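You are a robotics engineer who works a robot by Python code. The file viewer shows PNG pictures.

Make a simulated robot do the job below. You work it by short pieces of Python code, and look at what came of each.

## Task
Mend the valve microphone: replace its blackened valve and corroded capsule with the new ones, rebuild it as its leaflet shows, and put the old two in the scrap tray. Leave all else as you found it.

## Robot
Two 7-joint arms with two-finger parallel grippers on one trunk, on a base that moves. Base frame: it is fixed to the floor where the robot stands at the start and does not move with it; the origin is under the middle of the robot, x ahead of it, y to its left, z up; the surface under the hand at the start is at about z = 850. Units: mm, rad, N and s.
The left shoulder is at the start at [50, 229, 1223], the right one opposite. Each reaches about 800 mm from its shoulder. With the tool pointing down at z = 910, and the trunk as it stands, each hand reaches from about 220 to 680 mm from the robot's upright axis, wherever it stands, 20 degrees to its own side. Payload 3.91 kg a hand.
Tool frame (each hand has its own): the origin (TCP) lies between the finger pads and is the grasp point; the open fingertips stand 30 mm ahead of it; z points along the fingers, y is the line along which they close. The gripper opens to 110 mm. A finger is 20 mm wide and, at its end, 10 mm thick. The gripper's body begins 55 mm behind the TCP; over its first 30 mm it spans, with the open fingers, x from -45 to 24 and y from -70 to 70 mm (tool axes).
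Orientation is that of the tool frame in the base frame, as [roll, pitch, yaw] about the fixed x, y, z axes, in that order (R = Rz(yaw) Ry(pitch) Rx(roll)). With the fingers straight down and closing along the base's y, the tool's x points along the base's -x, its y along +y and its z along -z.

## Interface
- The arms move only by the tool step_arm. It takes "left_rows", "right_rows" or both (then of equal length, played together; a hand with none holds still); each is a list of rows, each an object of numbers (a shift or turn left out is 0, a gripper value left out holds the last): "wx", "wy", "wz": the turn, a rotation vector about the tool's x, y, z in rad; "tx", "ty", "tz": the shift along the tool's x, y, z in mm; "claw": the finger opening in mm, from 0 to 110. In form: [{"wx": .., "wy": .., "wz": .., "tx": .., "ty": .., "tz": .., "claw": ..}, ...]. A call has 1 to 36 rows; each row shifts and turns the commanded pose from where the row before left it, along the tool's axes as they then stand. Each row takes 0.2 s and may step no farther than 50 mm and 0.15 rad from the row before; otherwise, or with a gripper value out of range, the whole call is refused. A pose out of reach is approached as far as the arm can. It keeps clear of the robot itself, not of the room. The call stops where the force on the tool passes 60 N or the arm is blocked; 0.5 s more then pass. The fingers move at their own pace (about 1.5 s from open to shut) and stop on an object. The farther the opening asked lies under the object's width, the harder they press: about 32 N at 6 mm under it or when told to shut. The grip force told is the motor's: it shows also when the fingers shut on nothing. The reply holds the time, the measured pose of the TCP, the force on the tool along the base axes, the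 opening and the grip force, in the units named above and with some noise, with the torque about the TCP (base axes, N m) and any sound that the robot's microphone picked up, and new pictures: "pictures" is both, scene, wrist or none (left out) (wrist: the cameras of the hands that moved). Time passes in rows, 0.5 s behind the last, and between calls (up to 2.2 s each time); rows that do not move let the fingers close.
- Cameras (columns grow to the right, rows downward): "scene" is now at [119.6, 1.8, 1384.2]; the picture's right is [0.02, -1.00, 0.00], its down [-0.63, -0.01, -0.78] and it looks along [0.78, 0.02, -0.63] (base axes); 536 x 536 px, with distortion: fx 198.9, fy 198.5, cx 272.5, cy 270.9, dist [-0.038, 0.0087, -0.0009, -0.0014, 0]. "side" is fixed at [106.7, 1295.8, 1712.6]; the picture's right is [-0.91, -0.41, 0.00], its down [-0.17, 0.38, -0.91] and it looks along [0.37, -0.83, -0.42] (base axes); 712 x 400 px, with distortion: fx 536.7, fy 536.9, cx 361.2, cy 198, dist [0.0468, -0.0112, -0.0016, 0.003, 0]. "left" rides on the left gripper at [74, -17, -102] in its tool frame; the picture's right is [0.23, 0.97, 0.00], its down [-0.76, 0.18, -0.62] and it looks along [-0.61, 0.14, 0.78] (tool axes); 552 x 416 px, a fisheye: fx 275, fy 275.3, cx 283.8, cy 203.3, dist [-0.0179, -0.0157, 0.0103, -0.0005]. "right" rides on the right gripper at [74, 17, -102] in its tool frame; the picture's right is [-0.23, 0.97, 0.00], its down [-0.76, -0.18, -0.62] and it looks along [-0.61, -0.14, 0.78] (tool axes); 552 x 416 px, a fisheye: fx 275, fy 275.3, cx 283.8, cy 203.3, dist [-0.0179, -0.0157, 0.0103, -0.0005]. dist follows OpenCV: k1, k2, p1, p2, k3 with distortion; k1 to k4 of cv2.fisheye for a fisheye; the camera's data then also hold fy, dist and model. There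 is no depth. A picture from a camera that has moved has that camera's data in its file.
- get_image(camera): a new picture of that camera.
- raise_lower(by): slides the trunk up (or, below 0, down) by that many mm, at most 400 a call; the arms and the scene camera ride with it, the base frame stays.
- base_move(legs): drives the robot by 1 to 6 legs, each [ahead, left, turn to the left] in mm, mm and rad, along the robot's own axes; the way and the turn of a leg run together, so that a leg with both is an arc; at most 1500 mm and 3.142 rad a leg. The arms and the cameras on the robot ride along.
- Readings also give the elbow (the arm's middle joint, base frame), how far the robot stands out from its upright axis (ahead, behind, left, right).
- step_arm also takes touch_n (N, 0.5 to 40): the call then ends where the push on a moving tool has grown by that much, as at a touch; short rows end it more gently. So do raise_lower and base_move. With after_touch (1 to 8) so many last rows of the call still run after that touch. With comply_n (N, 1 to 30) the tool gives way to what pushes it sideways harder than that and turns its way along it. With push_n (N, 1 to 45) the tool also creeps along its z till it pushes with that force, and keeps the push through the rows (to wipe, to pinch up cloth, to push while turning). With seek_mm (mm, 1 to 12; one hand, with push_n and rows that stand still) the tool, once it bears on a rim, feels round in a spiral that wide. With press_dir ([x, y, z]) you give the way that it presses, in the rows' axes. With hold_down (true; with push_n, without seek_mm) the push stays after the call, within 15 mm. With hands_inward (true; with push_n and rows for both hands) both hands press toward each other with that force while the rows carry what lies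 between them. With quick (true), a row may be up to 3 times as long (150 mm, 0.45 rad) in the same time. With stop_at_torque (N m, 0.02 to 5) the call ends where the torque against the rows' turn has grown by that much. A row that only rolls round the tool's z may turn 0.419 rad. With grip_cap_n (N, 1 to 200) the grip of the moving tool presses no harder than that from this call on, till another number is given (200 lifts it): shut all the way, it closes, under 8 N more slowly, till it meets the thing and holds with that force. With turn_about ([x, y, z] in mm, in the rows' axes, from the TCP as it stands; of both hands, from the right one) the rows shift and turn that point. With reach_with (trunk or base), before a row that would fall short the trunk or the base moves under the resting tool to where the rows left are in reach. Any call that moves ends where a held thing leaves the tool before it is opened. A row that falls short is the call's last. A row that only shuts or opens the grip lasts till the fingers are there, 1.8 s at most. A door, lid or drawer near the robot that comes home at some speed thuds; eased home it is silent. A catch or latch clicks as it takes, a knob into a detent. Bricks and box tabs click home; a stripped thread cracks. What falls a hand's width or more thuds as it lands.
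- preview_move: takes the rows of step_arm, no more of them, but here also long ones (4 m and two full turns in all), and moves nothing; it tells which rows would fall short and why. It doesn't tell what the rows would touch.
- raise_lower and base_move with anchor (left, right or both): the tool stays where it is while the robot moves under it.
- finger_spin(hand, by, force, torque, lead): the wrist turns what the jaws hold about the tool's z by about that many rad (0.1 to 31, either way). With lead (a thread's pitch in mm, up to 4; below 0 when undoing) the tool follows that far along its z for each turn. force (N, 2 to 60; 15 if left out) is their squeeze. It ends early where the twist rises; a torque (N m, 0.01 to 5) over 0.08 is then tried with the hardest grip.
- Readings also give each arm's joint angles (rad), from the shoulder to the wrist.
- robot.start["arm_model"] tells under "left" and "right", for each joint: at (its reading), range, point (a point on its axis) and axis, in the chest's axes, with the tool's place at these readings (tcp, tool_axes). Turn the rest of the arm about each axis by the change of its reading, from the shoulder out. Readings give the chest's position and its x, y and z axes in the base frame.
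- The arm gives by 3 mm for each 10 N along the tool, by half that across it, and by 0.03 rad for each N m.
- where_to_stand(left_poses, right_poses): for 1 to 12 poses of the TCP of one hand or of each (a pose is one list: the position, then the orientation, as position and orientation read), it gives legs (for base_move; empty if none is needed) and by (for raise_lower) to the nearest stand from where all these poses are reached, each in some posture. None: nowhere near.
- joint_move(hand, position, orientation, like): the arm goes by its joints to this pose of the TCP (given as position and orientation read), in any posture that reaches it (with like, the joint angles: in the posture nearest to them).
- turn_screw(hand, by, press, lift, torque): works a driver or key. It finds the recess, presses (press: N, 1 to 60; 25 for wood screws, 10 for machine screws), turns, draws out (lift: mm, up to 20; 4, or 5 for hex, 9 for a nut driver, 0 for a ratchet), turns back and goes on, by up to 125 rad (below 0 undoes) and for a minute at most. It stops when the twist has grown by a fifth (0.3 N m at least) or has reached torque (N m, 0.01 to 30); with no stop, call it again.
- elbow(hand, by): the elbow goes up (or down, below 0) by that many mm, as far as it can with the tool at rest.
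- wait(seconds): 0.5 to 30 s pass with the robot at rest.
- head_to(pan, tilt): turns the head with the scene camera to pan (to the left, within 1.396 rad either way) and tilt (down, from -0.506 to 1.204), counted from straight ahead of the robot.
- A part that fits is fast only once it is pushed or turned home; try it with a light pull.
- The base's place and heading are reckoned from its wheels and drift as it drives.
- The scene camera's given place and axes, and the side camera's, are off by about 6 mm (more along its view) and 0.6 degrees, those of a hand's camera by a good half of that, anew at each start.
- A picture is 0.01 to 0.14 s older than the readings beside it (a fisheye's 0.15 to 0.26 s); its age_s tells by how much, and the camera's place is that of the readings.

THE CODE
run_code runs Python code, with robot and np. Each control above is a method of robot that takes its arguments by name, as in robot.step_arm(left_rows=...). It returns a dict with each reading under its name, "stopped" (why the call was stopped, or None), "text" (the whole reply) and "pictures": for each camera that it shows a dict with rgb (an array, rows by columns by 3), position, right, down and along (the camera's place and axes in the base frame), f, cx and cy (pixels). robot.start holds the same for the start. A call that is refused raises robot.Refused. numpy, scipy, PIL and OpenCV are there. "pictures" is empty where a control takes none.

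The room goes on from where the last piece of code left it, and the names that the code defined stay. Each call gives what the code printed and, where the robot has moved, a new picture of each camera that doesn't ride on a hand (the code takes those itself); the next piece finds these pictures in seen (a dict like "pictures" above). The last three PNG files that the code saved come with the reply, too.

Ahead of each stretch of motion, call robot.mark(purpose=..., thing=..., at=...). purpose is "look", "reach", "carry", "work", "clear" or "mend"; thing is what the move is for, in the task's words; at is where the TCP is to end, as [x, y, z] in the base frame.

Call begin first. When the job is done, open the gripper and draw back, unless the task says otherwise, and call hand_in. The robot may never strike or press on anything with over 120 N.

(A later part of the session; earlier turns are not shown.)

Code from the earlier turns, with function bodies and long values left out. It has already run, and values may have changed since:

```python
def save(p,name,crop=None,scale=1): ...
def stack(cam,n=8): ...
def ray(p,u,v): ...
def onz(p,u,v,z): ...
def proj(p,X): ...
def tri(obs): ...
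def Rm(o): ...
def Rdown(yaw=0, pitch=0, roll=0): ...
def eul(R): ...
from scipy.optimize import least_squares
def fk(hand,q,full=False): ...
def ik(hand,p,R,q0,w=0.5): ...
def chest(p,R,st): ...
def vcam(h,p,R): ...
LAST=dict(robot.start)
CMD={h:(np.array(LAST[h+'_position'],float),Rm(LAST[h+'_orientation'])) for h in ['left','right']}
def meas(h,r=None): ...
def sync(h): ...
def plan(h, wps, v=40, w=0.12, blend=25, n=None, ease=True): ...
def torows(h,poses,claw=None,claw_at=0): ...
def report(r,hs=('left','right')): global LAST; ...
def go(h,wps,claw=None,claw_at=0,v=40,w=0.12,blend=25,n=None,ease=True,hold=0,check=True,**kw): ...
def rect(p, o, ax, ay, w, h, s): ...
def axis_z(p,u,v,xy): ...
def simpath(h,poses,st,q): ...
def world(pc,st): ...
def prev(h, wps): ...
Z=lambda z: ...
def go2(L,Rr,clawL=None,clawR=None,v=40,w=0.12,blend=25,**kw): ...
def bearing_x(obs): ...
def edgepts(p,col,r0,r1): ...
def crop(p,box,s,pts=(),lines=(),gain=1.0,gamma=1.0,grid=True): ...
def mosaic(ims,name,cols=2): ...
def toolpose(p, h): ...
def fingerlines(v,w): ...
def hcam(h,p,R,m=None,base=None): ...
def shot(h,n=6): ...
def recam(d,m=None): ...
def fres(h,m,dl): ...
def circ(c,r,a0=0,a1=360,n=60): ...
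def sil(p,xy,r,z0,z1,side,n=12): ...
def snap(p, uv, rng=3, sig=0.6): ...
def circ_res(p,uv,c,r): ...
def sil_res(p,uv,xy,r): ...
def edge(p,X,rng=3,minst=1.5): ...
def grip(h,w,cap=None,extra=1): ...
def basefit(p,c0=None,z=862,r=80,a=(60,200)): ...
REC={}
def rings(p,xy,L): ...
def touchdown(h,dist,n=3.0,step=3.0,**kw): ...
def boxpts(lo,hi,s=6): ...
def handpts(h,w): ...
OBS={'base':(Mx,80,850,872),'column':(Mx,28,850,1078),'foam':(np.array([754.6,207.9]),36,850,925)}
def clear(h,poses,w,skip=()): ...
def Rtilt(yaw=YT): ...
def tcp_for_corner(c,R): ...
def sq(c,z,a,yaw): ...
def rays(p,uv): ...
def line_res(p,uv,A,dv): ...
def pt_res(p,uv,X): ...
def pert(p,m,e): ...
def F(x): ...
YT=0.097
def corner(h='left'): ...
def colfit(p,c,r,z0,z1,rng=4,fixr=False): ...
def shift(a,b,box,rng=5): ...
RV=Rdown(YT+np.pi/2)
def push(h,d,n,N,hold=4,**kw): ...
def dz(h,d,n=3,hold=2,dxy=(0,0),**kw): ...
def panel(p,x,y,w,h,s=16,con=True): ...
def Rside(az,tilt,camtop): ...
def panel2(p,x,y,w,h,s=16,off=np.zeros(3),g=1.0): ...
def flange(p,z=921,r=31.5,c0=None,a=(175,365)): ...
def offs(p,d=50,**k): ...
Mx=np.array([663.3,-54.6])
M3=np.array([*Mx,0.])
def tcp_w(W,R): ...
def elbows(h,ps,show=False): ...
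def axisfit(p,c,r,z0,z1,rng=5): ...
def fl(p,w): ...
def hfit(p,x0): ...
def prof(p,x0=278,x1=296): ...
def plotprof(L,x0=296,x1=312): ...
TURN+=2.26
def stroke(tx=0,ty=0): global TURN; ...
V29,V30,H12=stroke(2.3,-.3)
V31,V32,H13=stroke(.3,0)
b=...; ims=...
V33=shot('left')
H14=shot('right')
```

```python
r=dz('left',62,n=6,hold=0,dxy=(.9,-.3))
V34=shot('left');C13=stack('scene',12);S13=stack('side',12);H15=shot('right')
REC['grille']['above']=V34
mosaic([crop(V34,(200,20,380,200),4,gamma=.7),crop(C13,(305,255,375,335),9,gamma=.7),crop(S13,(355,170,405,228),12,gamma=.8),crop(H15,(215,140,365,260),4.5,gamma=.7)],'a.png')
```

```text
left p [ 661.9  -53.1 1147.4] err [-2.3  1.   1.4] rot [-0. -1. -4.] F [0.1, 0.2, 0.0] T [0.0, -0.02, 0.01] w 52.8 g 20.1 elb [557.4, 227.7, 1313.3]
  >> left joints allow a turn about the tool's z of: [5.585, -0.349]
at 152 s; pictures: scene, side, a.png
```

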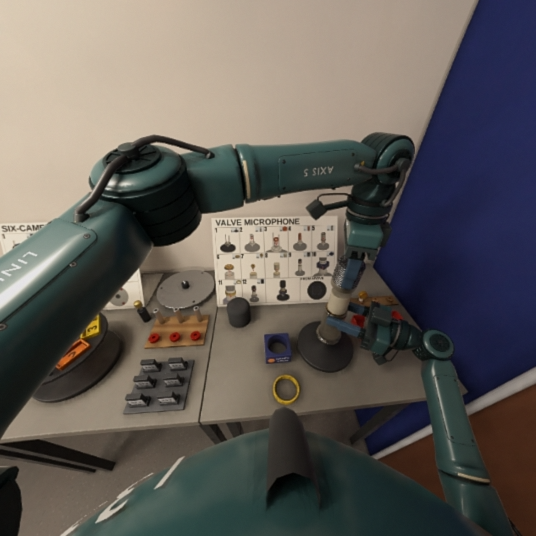

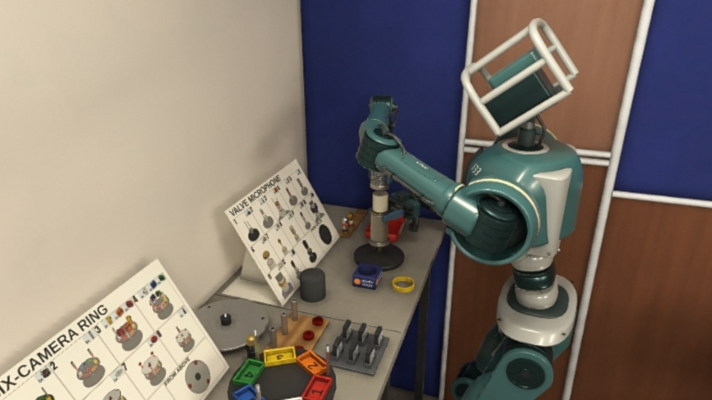

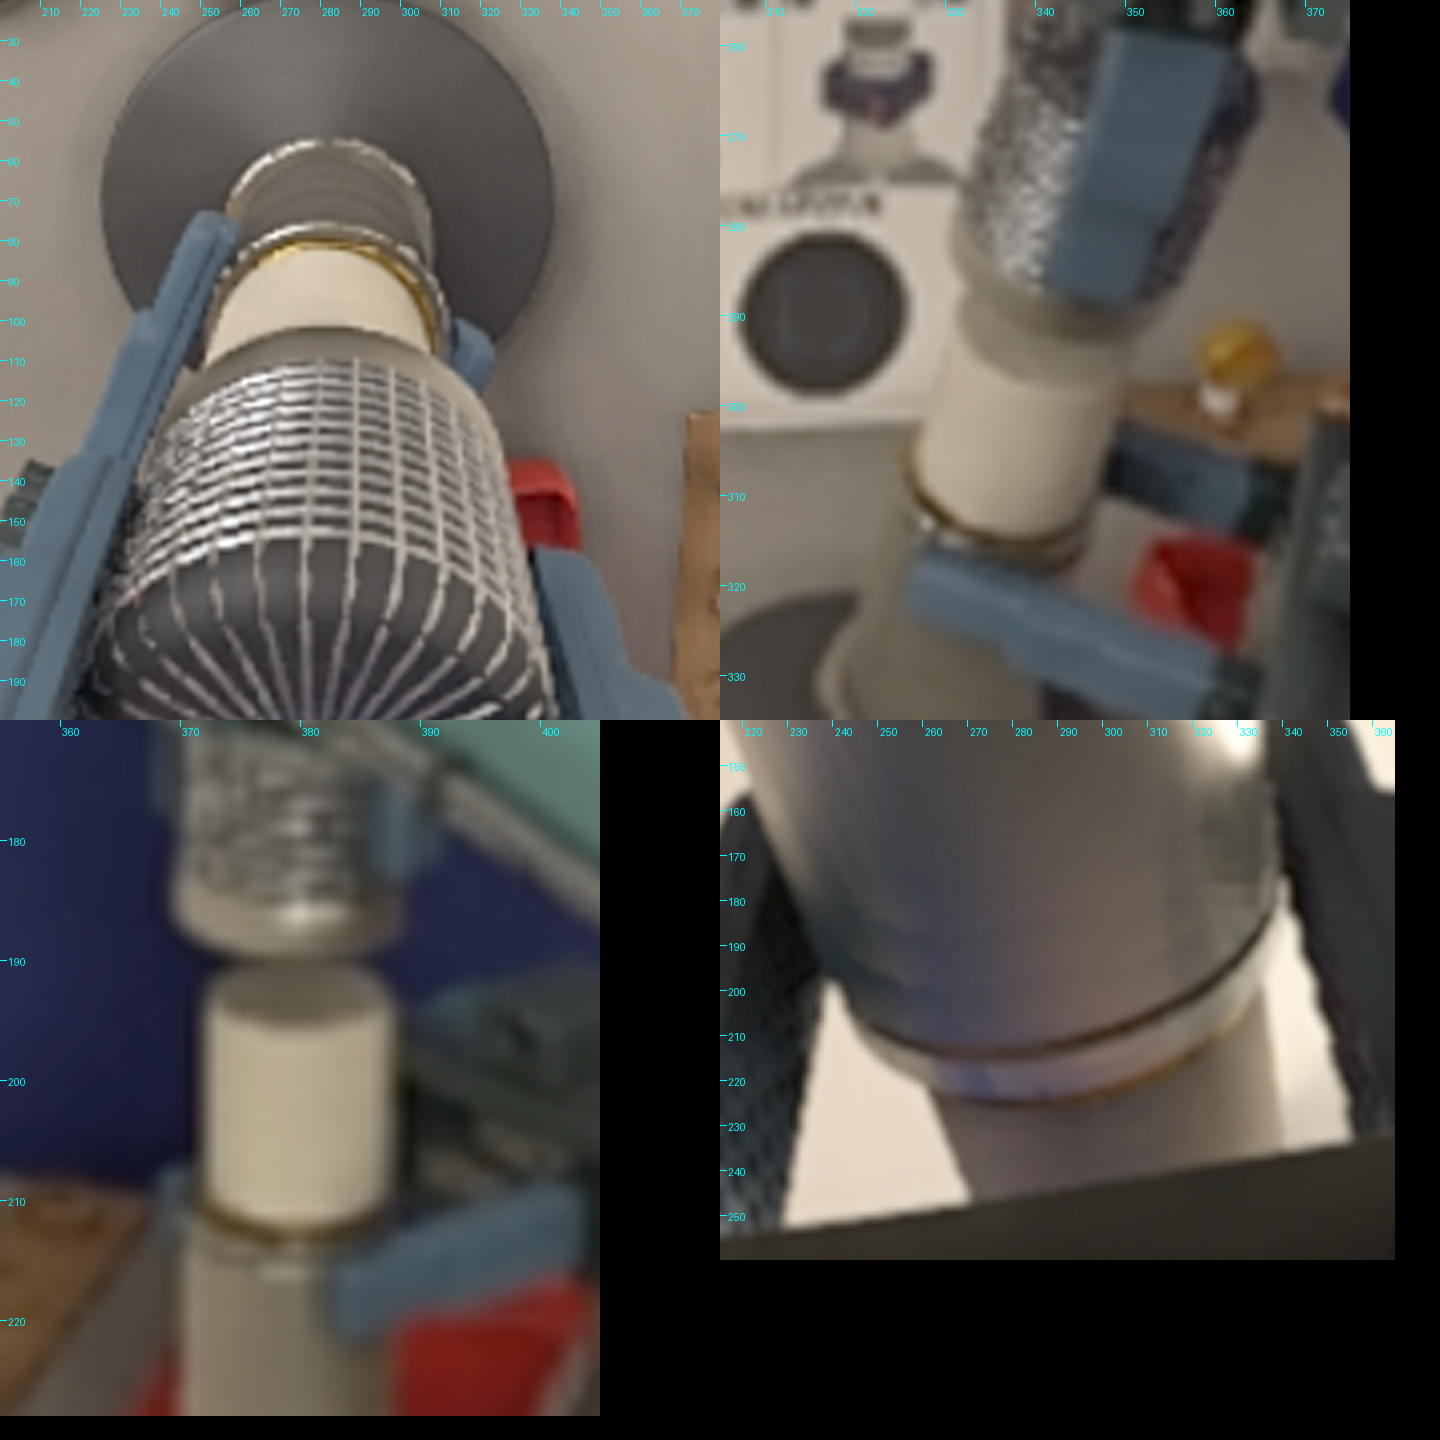

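```python
sync('left');c=CMD['left'][0].copy()
wps=[(np.array([705,40,1140]),Rdown(YT+np.pi/2+1.7)),(np.array([752,112,1030]),Rdown(YT+np.pi/2+.55)),(np.array([752,112,914]),RV)]
print(clear('left',plan('left',wps,n=40,blend=50),66))
r=go('left',wps,blend=50,w=.135)
r=touchdown('left',20,n=2.5,step=2.5)
REC['grille']['tab']=meas('left');REC['grille']['timg']=shot('left')
crop(REC['grille']['timg'],(170,20,400,240),3,gamma=.7).save('a.png')
```

```text
{('fing', 'flag'): 20.3}
left p [753.6 112.1 913.3] err [ 1.6  0.1 -0.7] rot [3. 4. 2.] F [0.2, 0.0, -1.1] T [-0.02, -0.02, -0.01] w 52.8 g 19.4 elb [577.9, 344.4, 1172.8]
  >> left joints allow a turn about the tool's z of: [2.443, -3.491]
STOPPED: stopped in row 6 (left hand): the force on the tool changed by as much as was asked; the commanded pose now lies on the row's line, as far along as the tool got
left p [754.2 113.1 903. ] err [2.2 1.1 9. ] rot [2. 6. 3.] F [0.4, -0.5, -0.6] T [0.04, 0.01, -0.01] w 52.8 g 20.3 elb [577.7, 342.7, 1165.6]
  >> left joints allow a turn about the tool's z of: [2.443, -3.491] | stopped in row 6 (left hand): the force on the tool changed by as much as was asked; the commanded pose now lies on the row's line, as far along as the tool got
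at 159 s; pictures: scene, side, a.png
```

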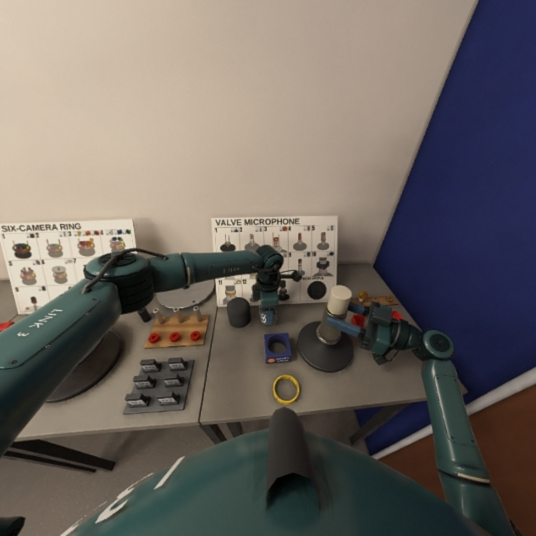

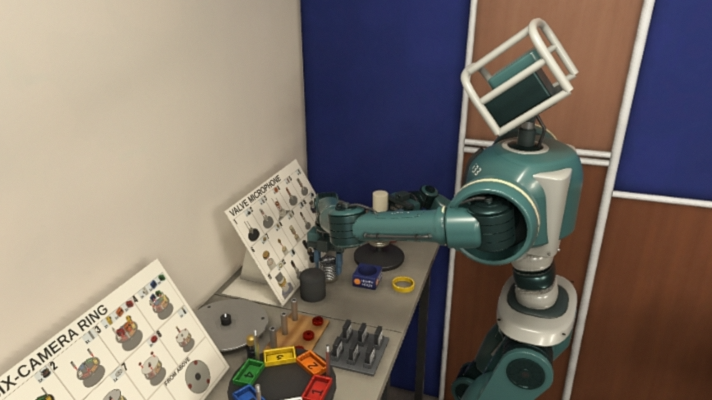

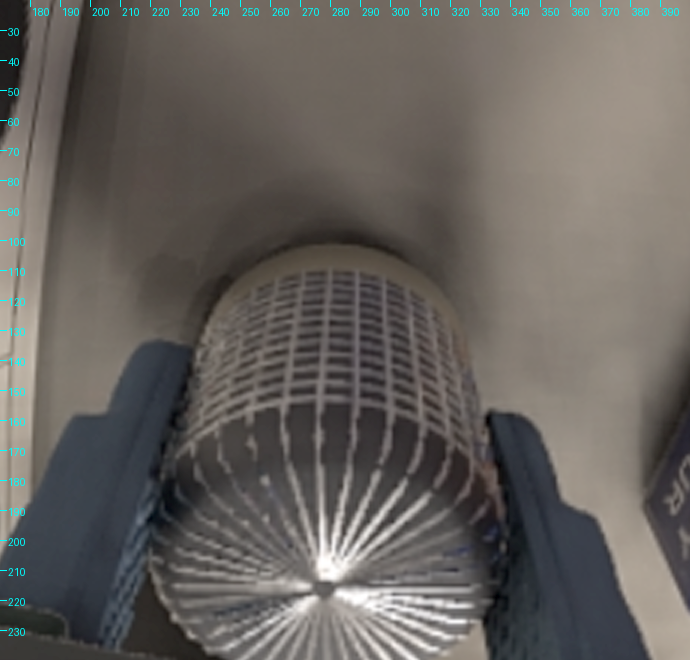

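```python
OBS['grille']=(np.array([754.2,112.8]),27,850,916)
robot.mark(purpose='clear',thing='grille',at=[754,113,980])
r=robot.step_arm(left_rows=[dict(claw=64)],right_rows=[dict(claw=62,tx=-1.0)]);report(r)
REC['grille']['oimg']=shot('left');sync('right');sync('left')
c=CMD['left'][0].copy();cr=CMD['right'][0].copy()
robot.mark(purpose='reach',thing='inner cap',at=(M3+Z(1072)).tolist())
wps=[(c+Z(110),RV),(np.array([700,30,1125]),RV),(M3+Z(1120),RV)]
print(clear('left',plan('left',wps,n=40,blend=50),64))
r=go2(wps,[(cr+Z(16),None)],clawL=58,blend=50)
V35=shot('left');H16=shot('right');print(hfit(H16,[663,-53,1011]))
mosaic([crop(V35,(200,20,380,200),4,gamma=.7),crop(H16,(195,100,385,260),4,gamma=.7)],'a.png')
```

```text
left p [754.  110.7 903.3] err [-0.2 -2.4  0.3] rot [ 1. -3. -6.] F [-1.0, 0.4, 0.0] T [0.01, 0.0, 0.0] w 63.7 g 0.1 elb [580.3, 341.6, 1167.5]
right p [ 655.8  -69.2 1006.2] err [ 0.5  0.1 -0.1] rot [ 0.  1. -1.] F [-0.7, 0.2, -0.3] T [0.0, 0.0, 0.0] w 62.1 g 0.1 elb [286.7, -199.1, 920.8]
  >> left joints allow a turn about the tool's z of: [2.443, -3.491] | right joints allow a turn about the tool's z of: [4.887, -1.745]
{('fing', 'column'): 12.5, ('fing', 'flag'): 18.5, ('fing', 'grille'): 4.5}
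left p [ 664.8  -49.5 1119.3] err [ 1.5  5.1 -0.7] rot [-1. -2.  1.] F [0.7, 0.5, 0.1] T [0.03, -0.04, -0.01] w 57.8 g 0.1 elb [569.6, 233.1, 1277.4]
right p [ 656.9  -70.8 1022.1] err [ 1.1 -1.6 -0.1] rot [-1. -0.  2.] F [-0.6, 0.0, -0.9] T [0.03, 0.0, -0.03] w 62.1 g 0.0 elb [291.9, -202.5, 919.7]
  >> left joints allow a turn about the tool's z of: [2.793, -3.142] | right joints allow a turn about the tool's z of: [4.189, -1.745]
(array([ 664.65,  -54.21, 1011.31]), array([10.87,  0.18, 18.26]), np.float64(0.4340187818153269))
at 162 s; pictures: scene, side, a.png
```

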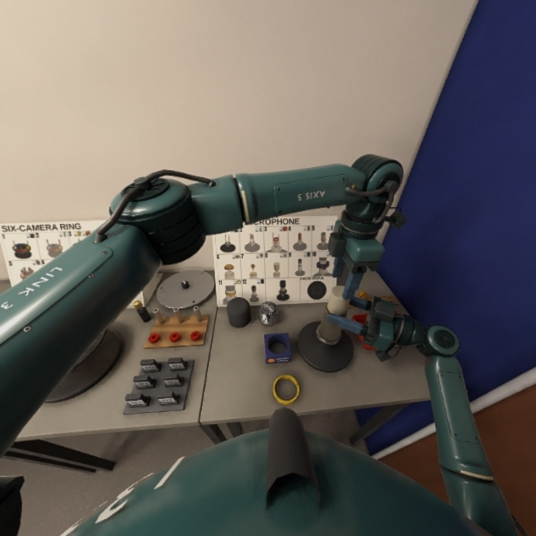

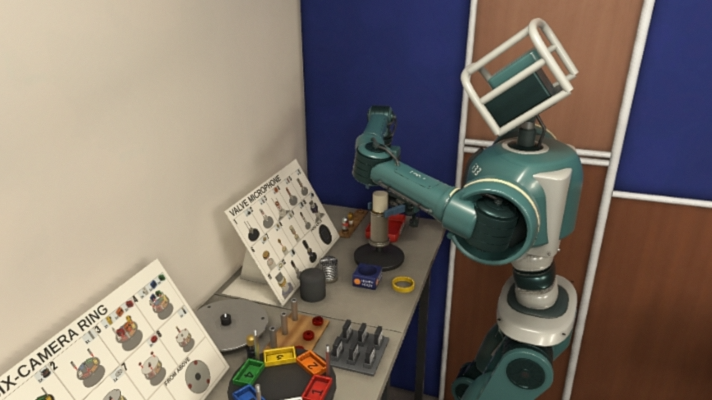

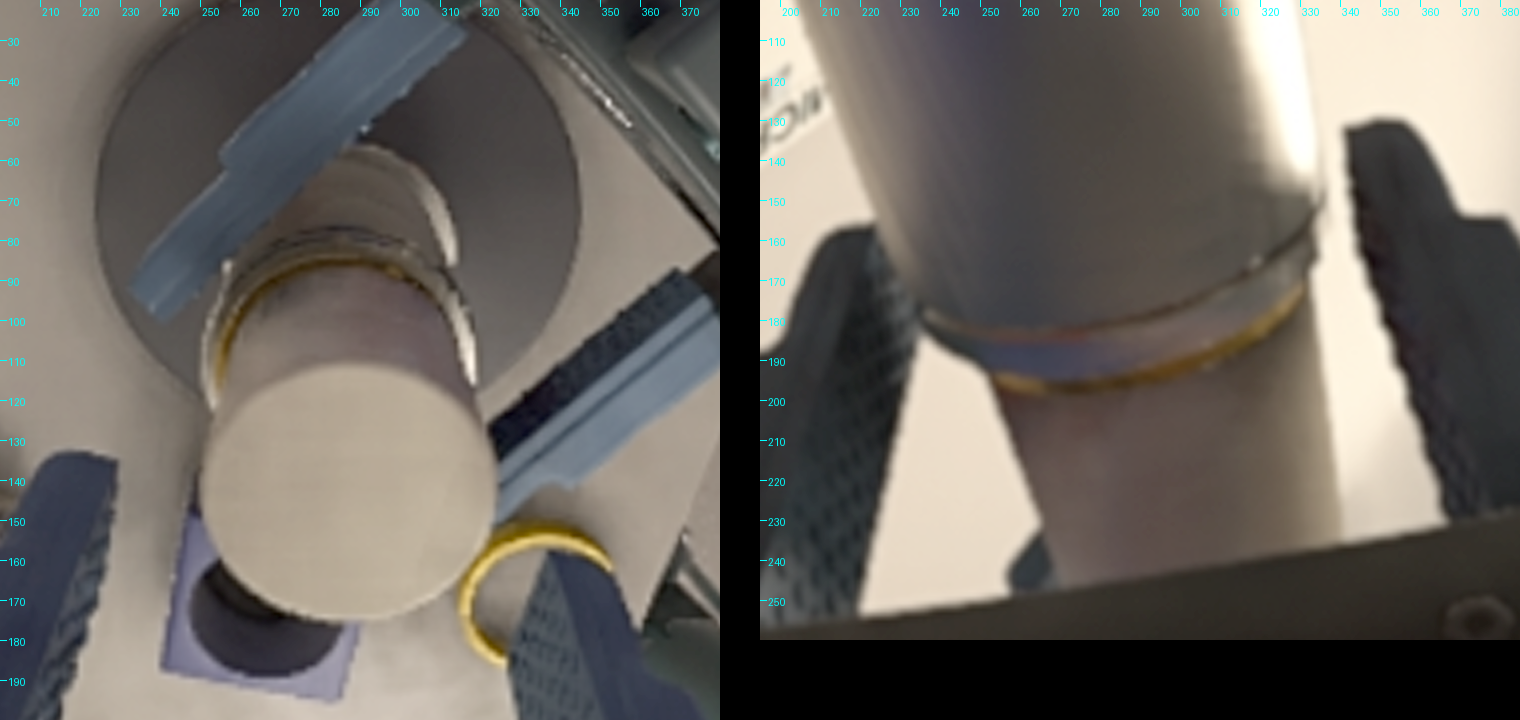

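```python
import inspect
A_l=shot('left');A_r=shot('right');A_s=stack('scene',4);A_d=stack('side',4)
mosaic([crop(A_l,(0,0,552,416),1.5,grid=False),crop(A_r,(0,0,552,416),1.5,grid=False)],'a.png')
mosaic([crop(A_s,(130,130,430,400),3,grid=False),crop(A_d,(200,60,500,330),3,grid=False)],'b.png')
```

```text
at 162 s; pictures: a.png, b.png
```

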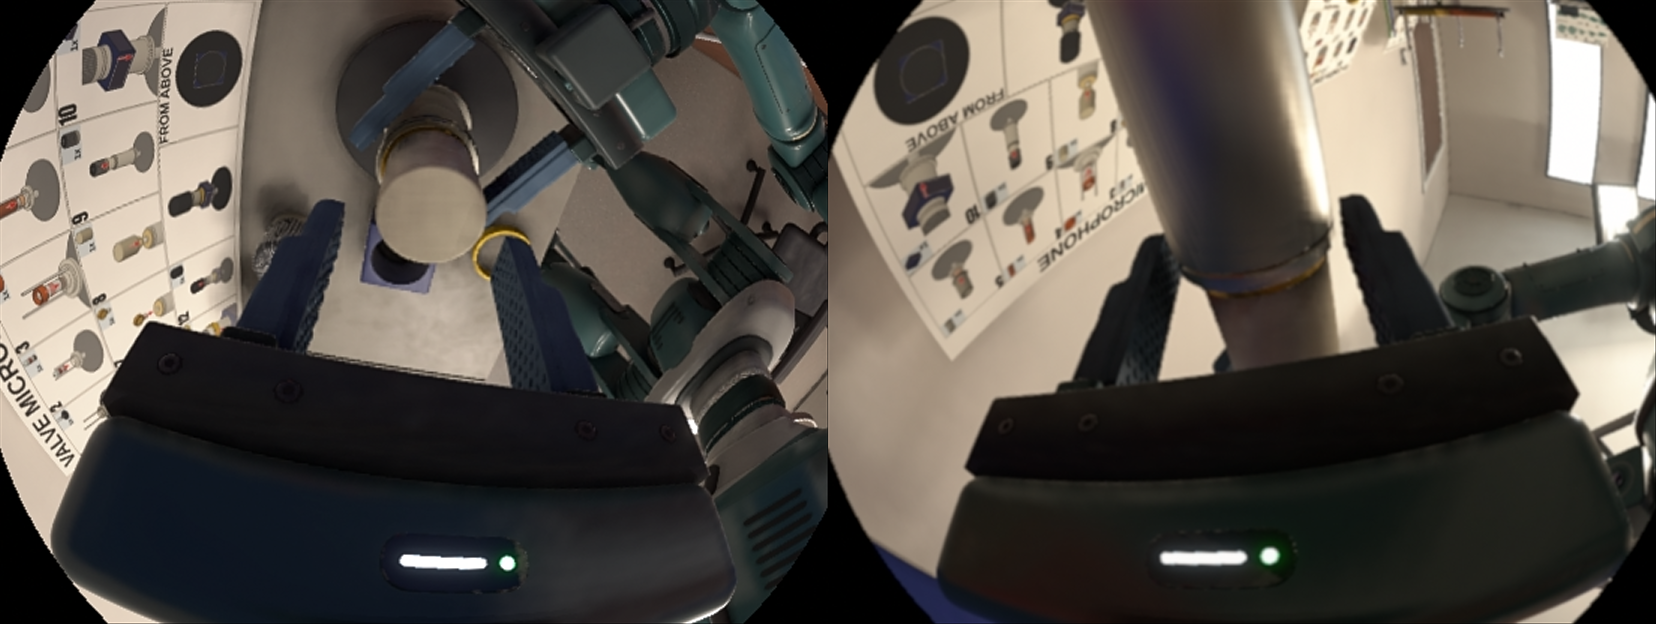

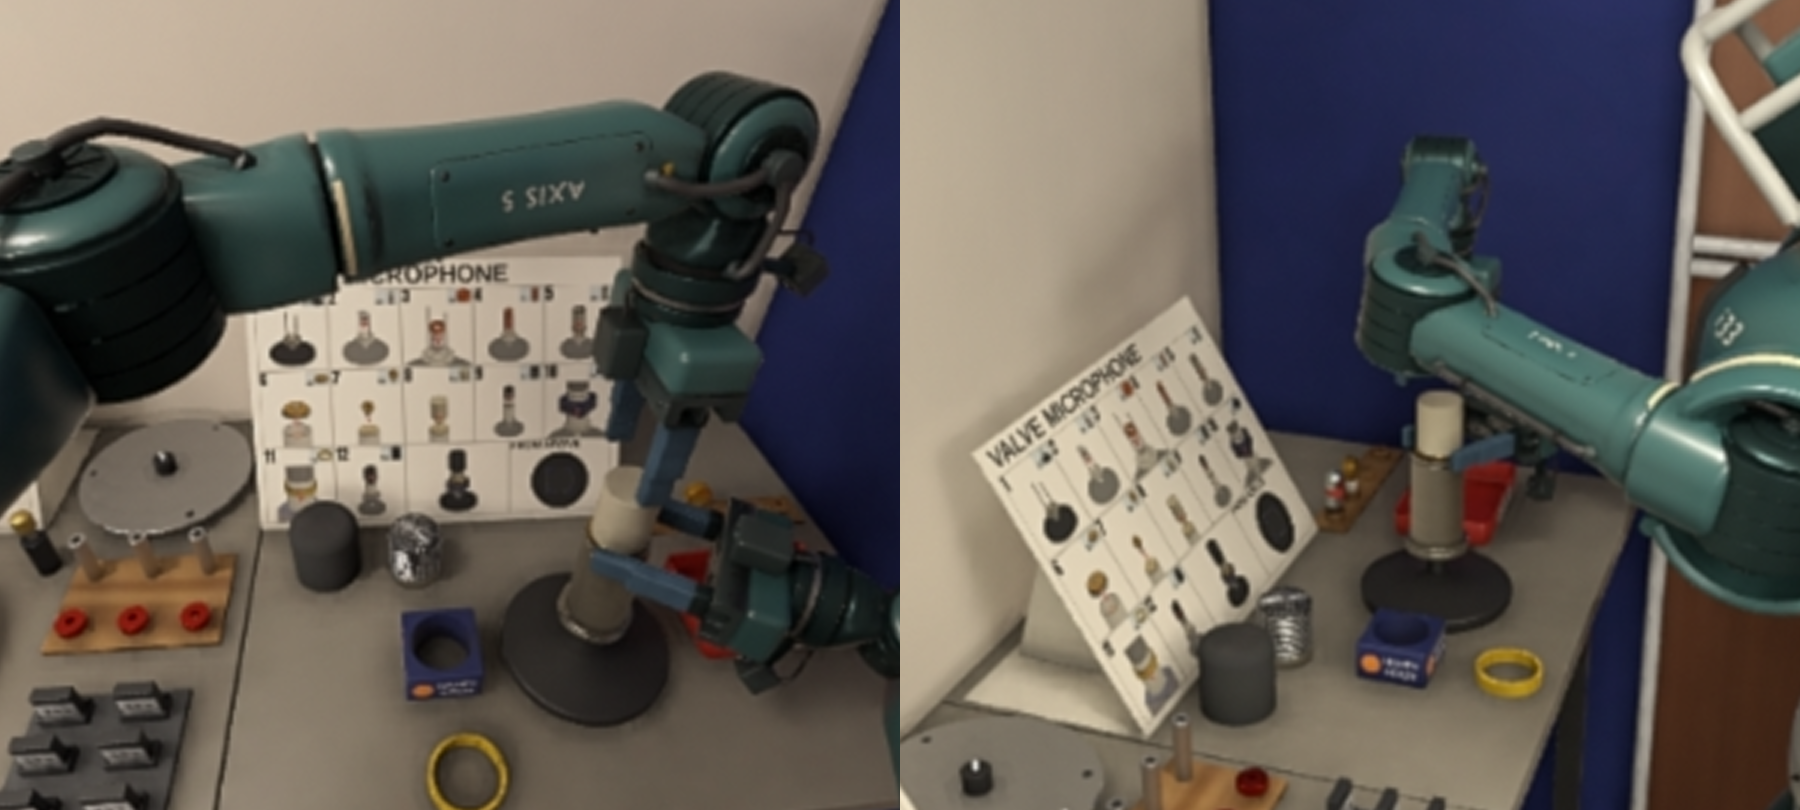

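```python
p=A_l
print(p['tcp'],p['R'].round(3))
x=np.array([*Mx,1078,22.5])
for it in range(3):
    e=edge(p,circ((*x[:2],x[2]),x[3],0,360,50),4 if it==0 else 2,3)
    s=least_squares(lambda y:circ_res(p,e,[*y[:2],1078],y[2]),[*x[:2],x[3]],loss='soft_l1',f_scale=.3);x[:2]=s.x[:2];x[3]=s.x[2]
print(x,np.std(s.fun),len(e))
print('base',basefit(p,a=(180,360)))
print('flange',flange(p))
print('cap rel',p['R'].T@(x[:3]-p['tcp']))
crop(p,(200,0,380,200),5,pts=e,lines=[proj(p,circ(x[:3],x[3])),proj(p,circ((*x[:2],1023),x[3])),proj(p,circ((*x[:2],1017.4),27)),proj(p,circ((*x[:2],921),31.5)),proj(p,circ((*x[:2],862),80))]).save('a.png')
```

```text
[ 664.8  -49.5 1119.3] [[ 0.1  -0.99  0.  ]
 [-0.99 -0.1  -0.  ]
 [ 0.   -0.   -1.  ]]
[ 662.58  -54.46 1078.     21.45] 0.3408124064618517 50
base (array([665.16, -54.73]), np.float64(1.2071245927478196), 40)
flange (array([664.31, -54.46]), 0.8)
cap rel [ 4.68  2.76 41.3 ]
at 162 s; pictures: a.png
```

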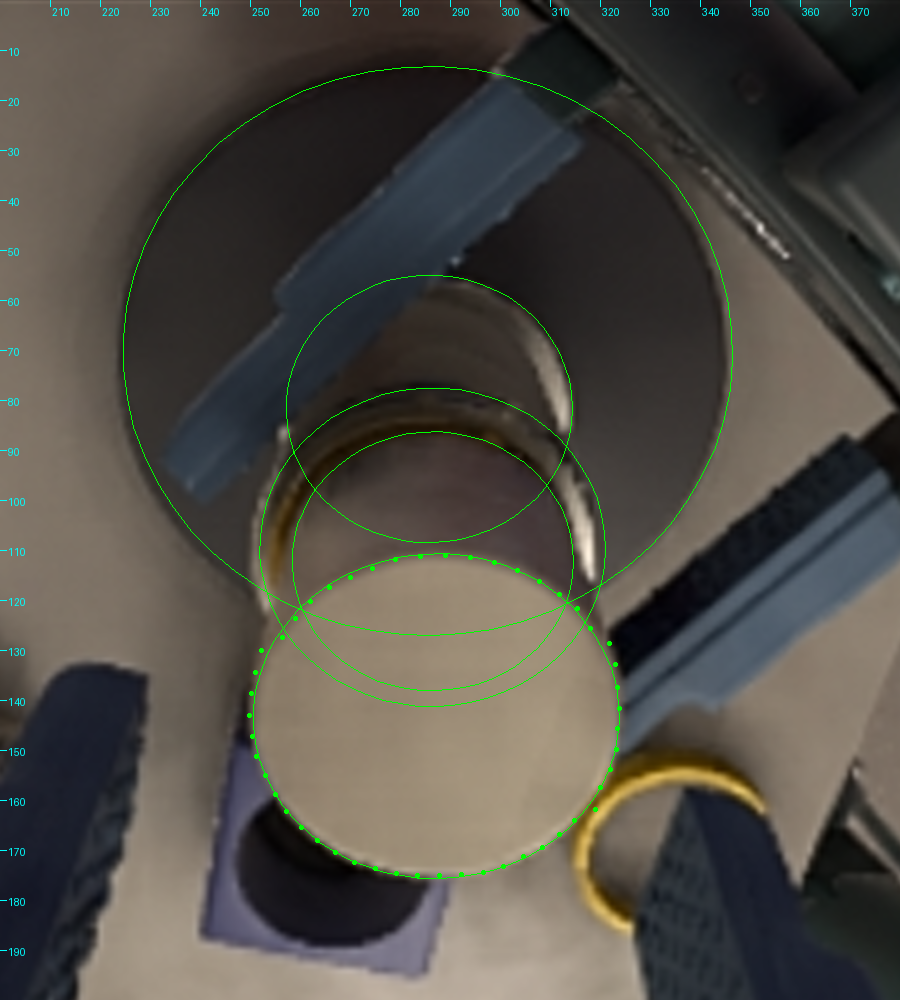

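```python
sync('left')
robot.mark(purpose='reach',thing='inner cap and deck',at=[663.0,-54.5,1072])
a=plan('left',[((663.0,-54.5,1105),RV),((663.0,-54.5,1072),RV)],v=10,blend=8,n=7)
r=robot.step_arm(left_rows=torows('left',a)+[dict()],right_rows=[dict(claw=0)]+[dict()]*7);CMD['left']=a[-1];report(r)
robot.mark(purpose='work',thing='deck',at=[656,-70,1019])
r=robot.step_arm(right_rows=[dict(tx=1.0)]*3+[dict()]*2);report(r,['right'])
B_l=shot('left');B_r=shot('right')
mosaic([crop(B_l,(150,30,420,300),3),crop(B_r,(150,30,420,300),3)],'a.png')
```

```text
left p [ 661.5  -59.6 1072.7] err [-1.5 -5.1  0.7] rot [-1. -2.  1.] F [-0.1, -0.1, 0.1] T [0.01, -0.04, 0.0] w 57.8 g 0.0 elb [567.8, 228.5, 1257.6]
right p [ 656.6  -70.7 1022. ] err [ 0.8 -1.5 -0.2] rot [-1. -0.  4.] F [-0.3, 0.7, -0.7] T [0.01, -0.01, 0.02] w 52.5 g 31.3 elb [291.9, -202.5, 919.7]
  >> left joints allow a turn about the tool's z of: [2.793, -3.142] | right joints allow a turn about the tool's z of: [4.189, -1.745]
right p [ 655.5  -68.9 1020. ] err [-0.3  0.3 -2.2] rot [ 1. -2.  1.] F [-0.3, -1.0, 5.0] T [0.03, 0.01, -0.01] w 52.5 g 31.3 elb [289.7, -204.2, 919.6]
  >> right joints allow a turn about the tool's z of: [4.189, -1.745] | heard: snap
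at 165 s; pictures: scene, side, a.png
```

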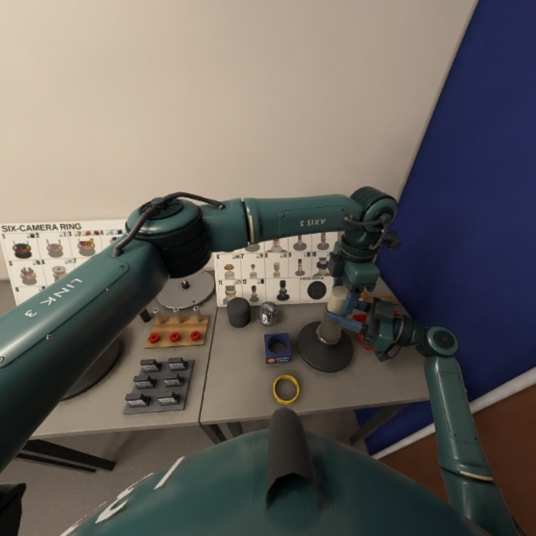

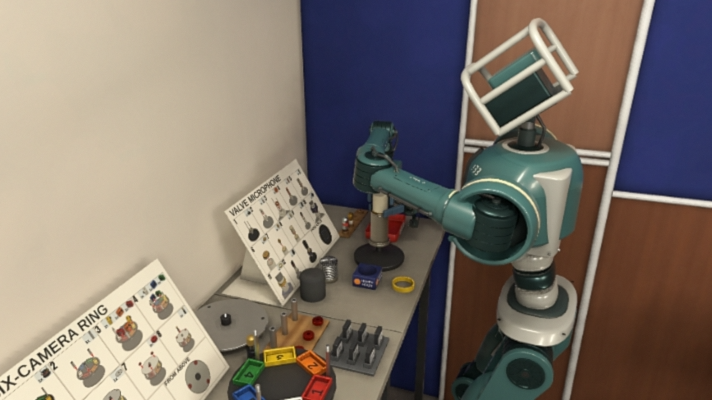

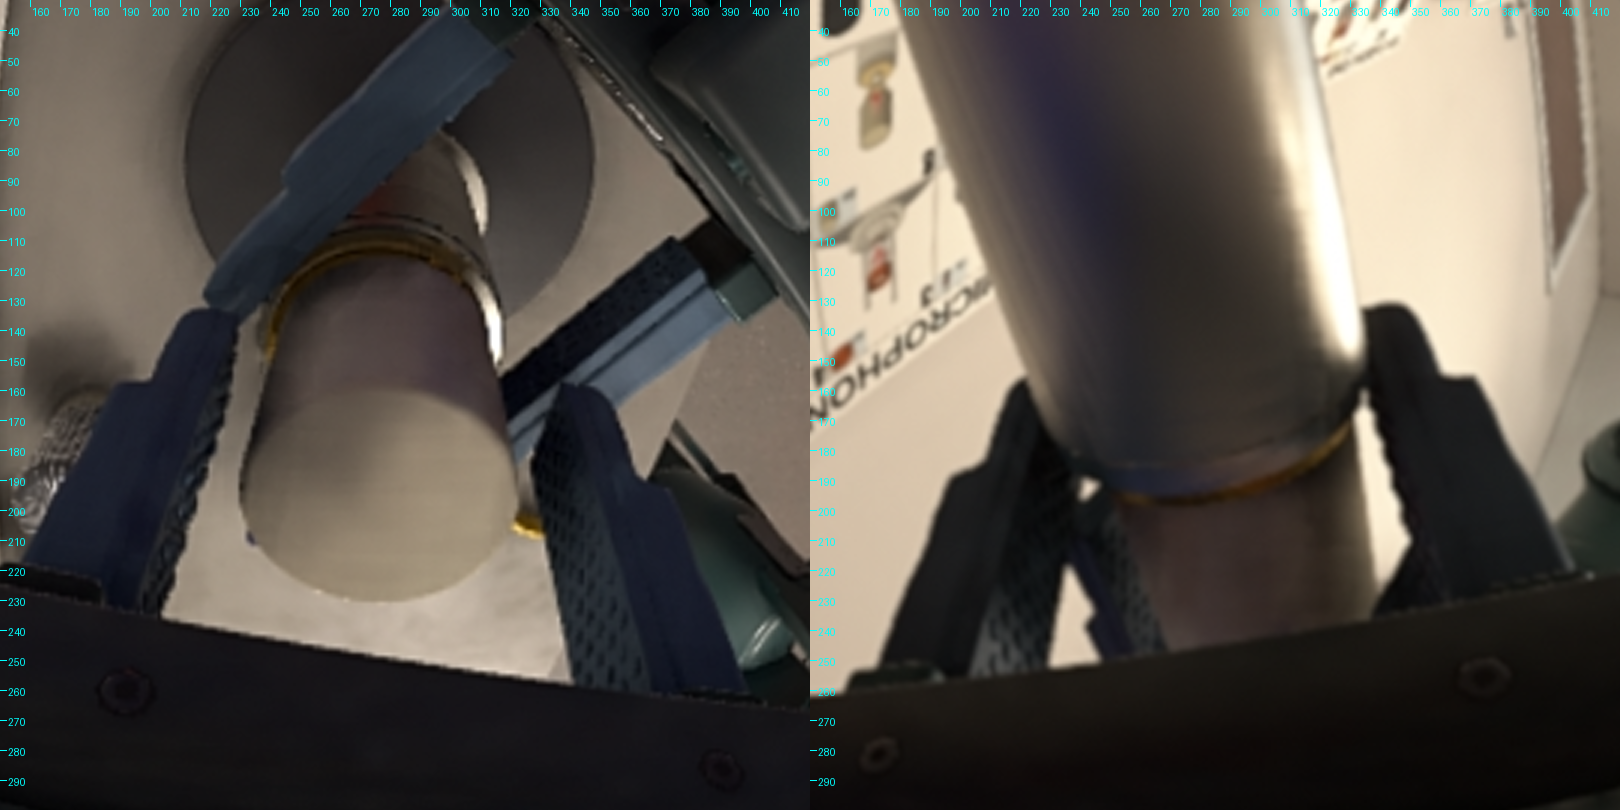

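```python
def topfit(p,c0,z,r,a=(0,360),rng=4,fixr=False,n=50,minst=3):
    x=np.array([*c0[:2],r],float)
    for it in range(3):
        e=edge(p,circ((*x[:2],z),x[2],*a,n),rng if it==0 else 2,minst)
        if fixr:
            s=least_squares(lambda y:circ_res(p,e,[*y[:2],z],r),x[:2],loss='soft_l1',f_scale=.3);x[:2]=s.x
        else:
            s=least_squares(lambda y:circ_res(p,e,[*y[:2],z],y[2]),x,loss='soft_l1',f_scale=.3);x=s.x
    return x,round(float(np.std(s.fun)),2),e
p=B_l
for z in (1078,1076,1074,1072):
    x,sd,e=topfit(p,Mx,z,22,rng=6)
    print(z,x,sd,p['R'].T@(np.r_[x[:2],z]-p['tcp']))
    x,sd,e=topfit(A_l,Mx,z,22,rng=6);print('   A',x,sd)
print(basefit(p,a=(180,360)))
```

```text
1078 [663.23 -59.73  20.71] 0.49 [ 0.25 -2.12 -5.  ]
   A [662.58 -54.47  21.45] 0.34
1076 [662.88 -58.34  21.19] 0.44 [-1.18 -1.91 -3.  ]
   A [662.23 -53.52  21.75] 0.34
1074 [662.49 -56.92  21.65] 0.44 [-2.63 -1.66 -1.  ]
   A [661.89 -52.58  22.04] 0.35
1072 [662.03 -55.37  22.04] 0.45 [-4.22 -1.35  1.  ]
   A [661.54 -51.63  22.34] 0.36
(array([664.79, -57.41]), np.float64(1.1440264470559567), 40)
at 165 s; pictures: none, as the robot has not moved
```

```python
ims=[]
for c,z,r_ in [((663.23,-59.73),1078,20.71),((662.03,-55.37),1072,22.04)]:
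    ims.append(crop(B_l,(200,60,360,240),5,lines=[proj(B_l,circ((*c,z),r_)),proj(B_l,circ((*c,1020),r_,170,370)),proj(B_l,circ((*c,1017.4),27,170,370)),proj(B_l,circ((*c,921),31.5,170,370)),proj(B_l,circ((*c,862),80,170,370))],gamma=.7))
mosaic(ims,'a.png')
ims=[crop(A_d,(350,170,410,280),8,lines=[proj(A_d,circ((*Mx,z),r_)) for z,r_ in [(1078,22.5),(1017.4,27),(921,31.5),(862,80)]]),crop(A_d,(350,170,410,280),8)]
mosaic(ims,'b.png')
```

```text
at 165 s; pictures: a.png, b.png
```

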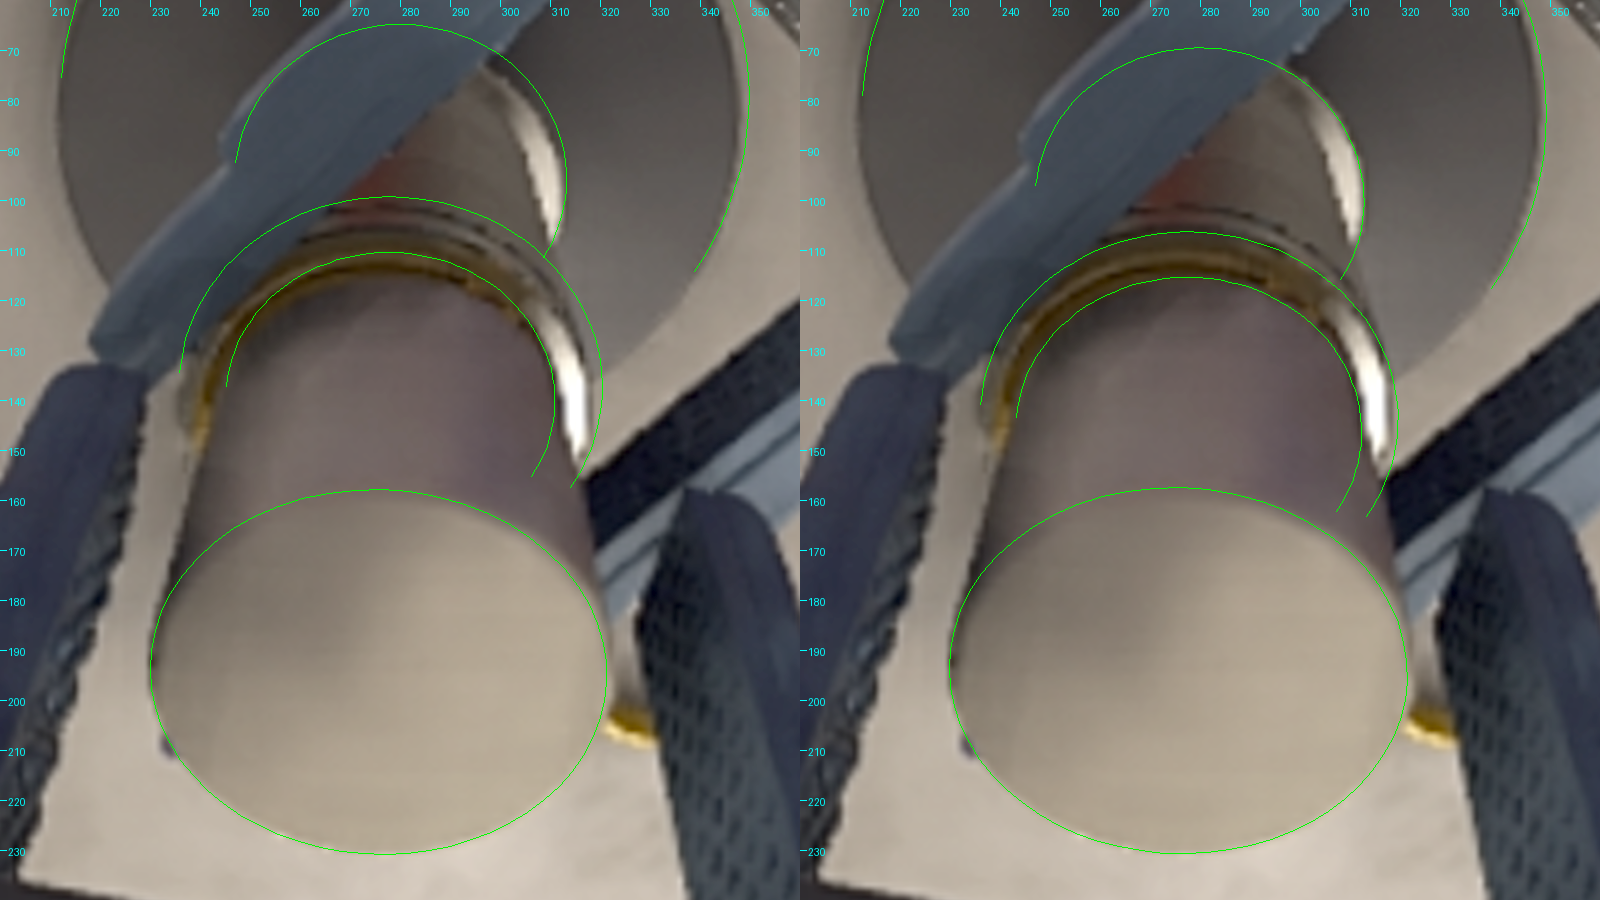

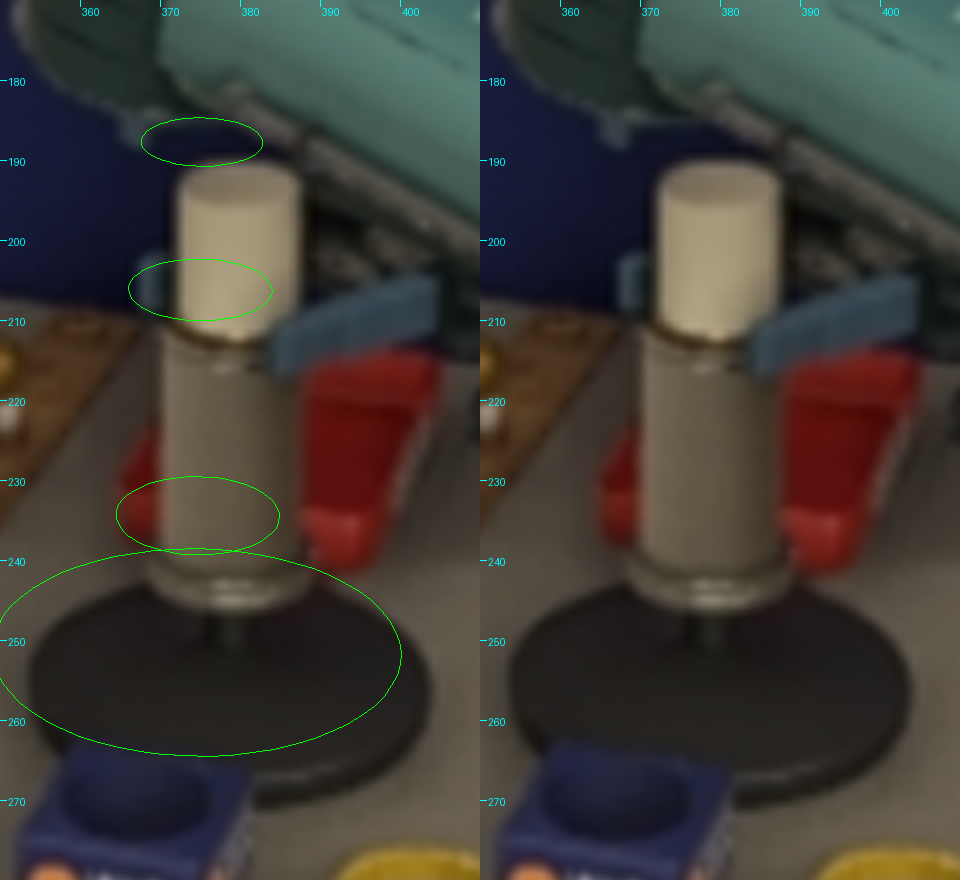

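```python
sync('left');CMD['left']=(CMD['left'][0],RV)
go('left',[((662.8,-55.4,1072),RV)],n=2,ease=False,claw=50,hold=1)
grip('left',0,cap=18)
REC['cap']=dict(mic=meas('left'),img=shot('left'),w=LAST['left_gripper_width'])
robot.mark(purpose='work',thing='inner cap',at=[662.8,-55.4,1082])
r=go('left',[((662.8,-55.4,1082),RV)],n=5,ease=False,touch_n=10,hold=0);report(r,['right'])
B_l=shot('left');B_r=shot('right')
mosaic([crop(B_l,(150,30,420,300),3),crop(B_r,(150,30,420,300),3)],'a.png')
```

```text
left p [ 662.6  -54.5 1071.8] err [-0.2  0.9 -0.2] rot [-3. -2.  1.] F [-0.3, -0.9, 0.3] T [-0.03, -0.02, 0.03] w 50.9 g 0.0 elb [570.4, 231.4, 1255.3]
  >> left joints allow a turn about the tool's z of: [2.793, -3.142]
left p [ 663.2  -54.  1071. ] err [ 0.4  1.4 -1. ] rot [-3. -3.  5.] F [-0.3, -0.2, 0.2] T [-0.03, 0.01, -0.01] w 43.4 g 15.4 elb [571.4, 235.4, 1254.8]
  >> left joints allow a turn about the tool's z of: [2.793, -3.142]
left p [ 663.5  -53.  1081.9] err [ 0.7  2.4 -0.1] rot [-3. -3.  2.] F [-0.3, -0.2, 0.7] T [0.0, 0.0, -0.02] w 43.4 g 15.7 elb [569.7, 234.8, 1261.0]
  >> left joints allow a turn about the tool's z of: [2.793, -3.142]
right p [ 655.5  -68.9 1020. ] err [-0.3  0.3 -2.2] rot [ 1. -1. -1.] F [-0.1, -0.8, 5.1] T [0.06, 0.03, 0.0] w 52.8 g 31.8 elb [289.7, -204.2, 919.6]
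  >> left joints allow a turn about the tool's z of: [2.793, -3.142]
at 168 s; pictures: scene, side, a.png
```

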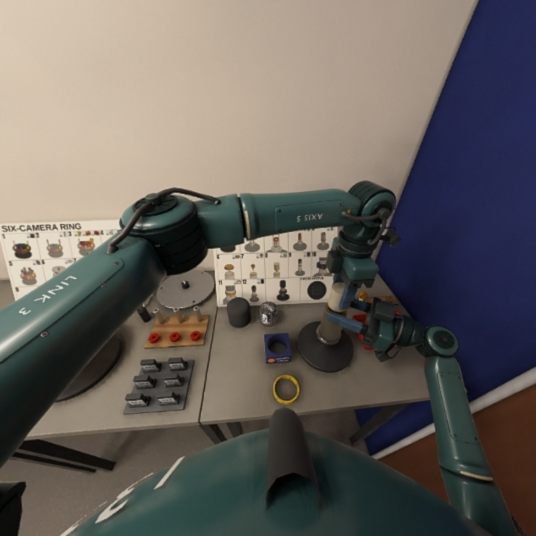

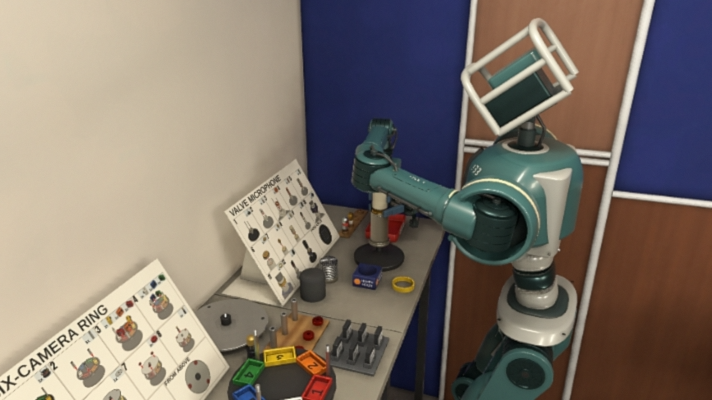

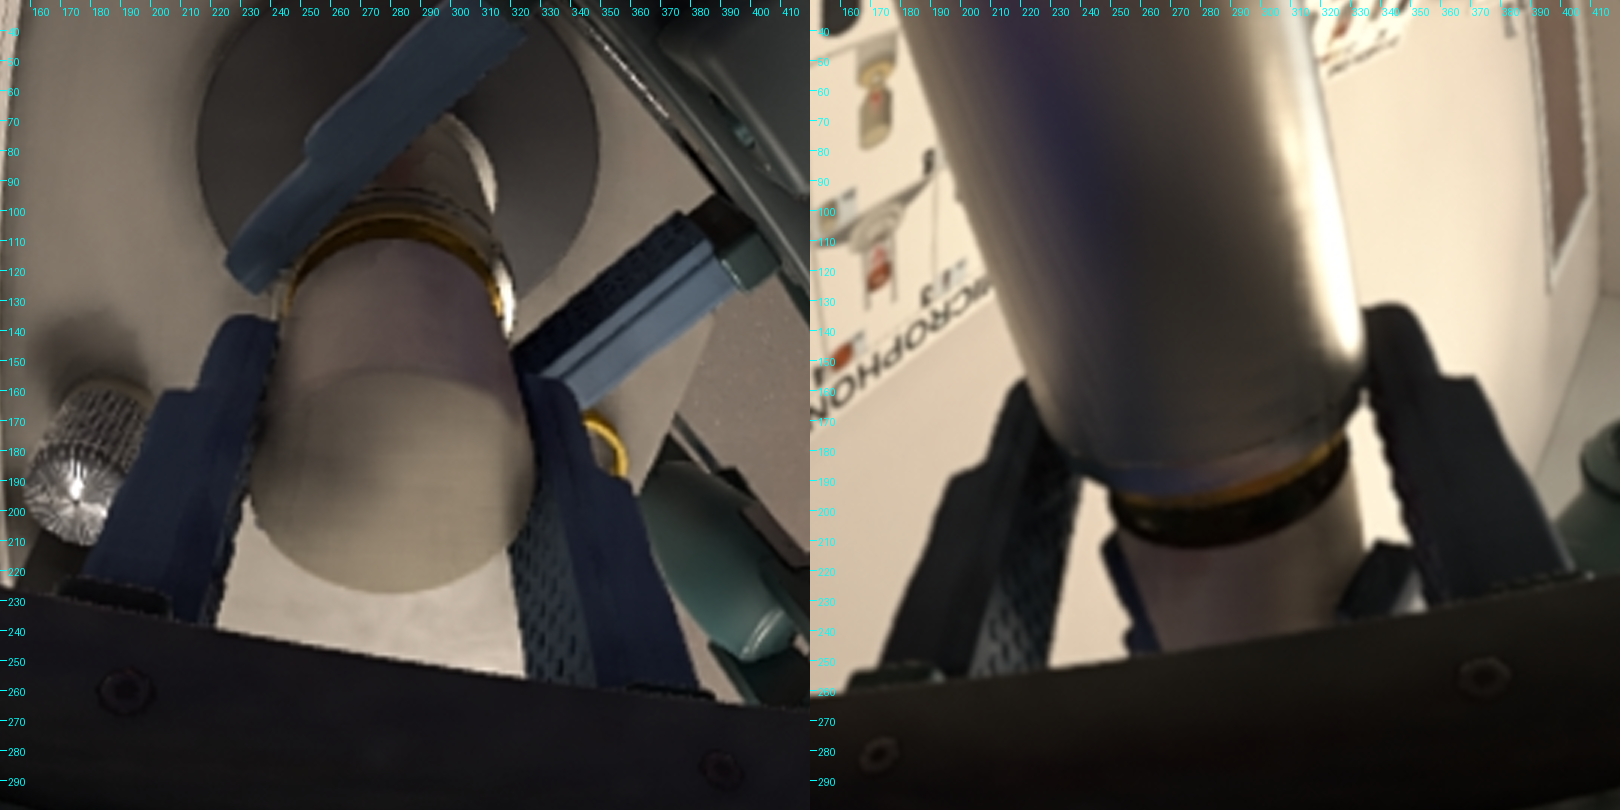

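```python
print(clear('left',[(np.array([650,200,901.]),RV)],58))
robot.mark(purpose='carry',thing='inner cap',at=[650,200,901])
r=go('left',[((662.8,-55.6,1140),RV),((660,-5,1140),RV)],v=[18,30],blend=10)
B_l=shot('left');B_r=shot('right');B_s=stack('scene',6);B_d=stack('side',6)
REC['capsule0']=dict(l=B_l,r=B_r,s=B_s,d=B_d)
mosaic([crop(B_l,(200,0,380,180),4.5),crop(B_r,(190,100,370,280),4.5)],'a.png')
mosaic([crop(B_s,(310,270,380,340),11),crop(B_d,(345,170,415,240),11)],'b.png')
```

```text
{('fing', 'table'): 21.0, ('fing', 'foam'): 18.9}
left p [ 659.6   -3.8 1141.1] err [-0.4  1.2  1.1] rot [-3. -3.  2.] F [0.8, 0.1, 0.4] T [-0.04, 0.01, 0.01] w 43.4 g 15.8 elb [577.3, 282.0, 1292.1]
  >> left joints allow a turn about the tool's z of: [2.793, -3.142]
at 170 s; pictures: scene, side, a.png, b.png
```

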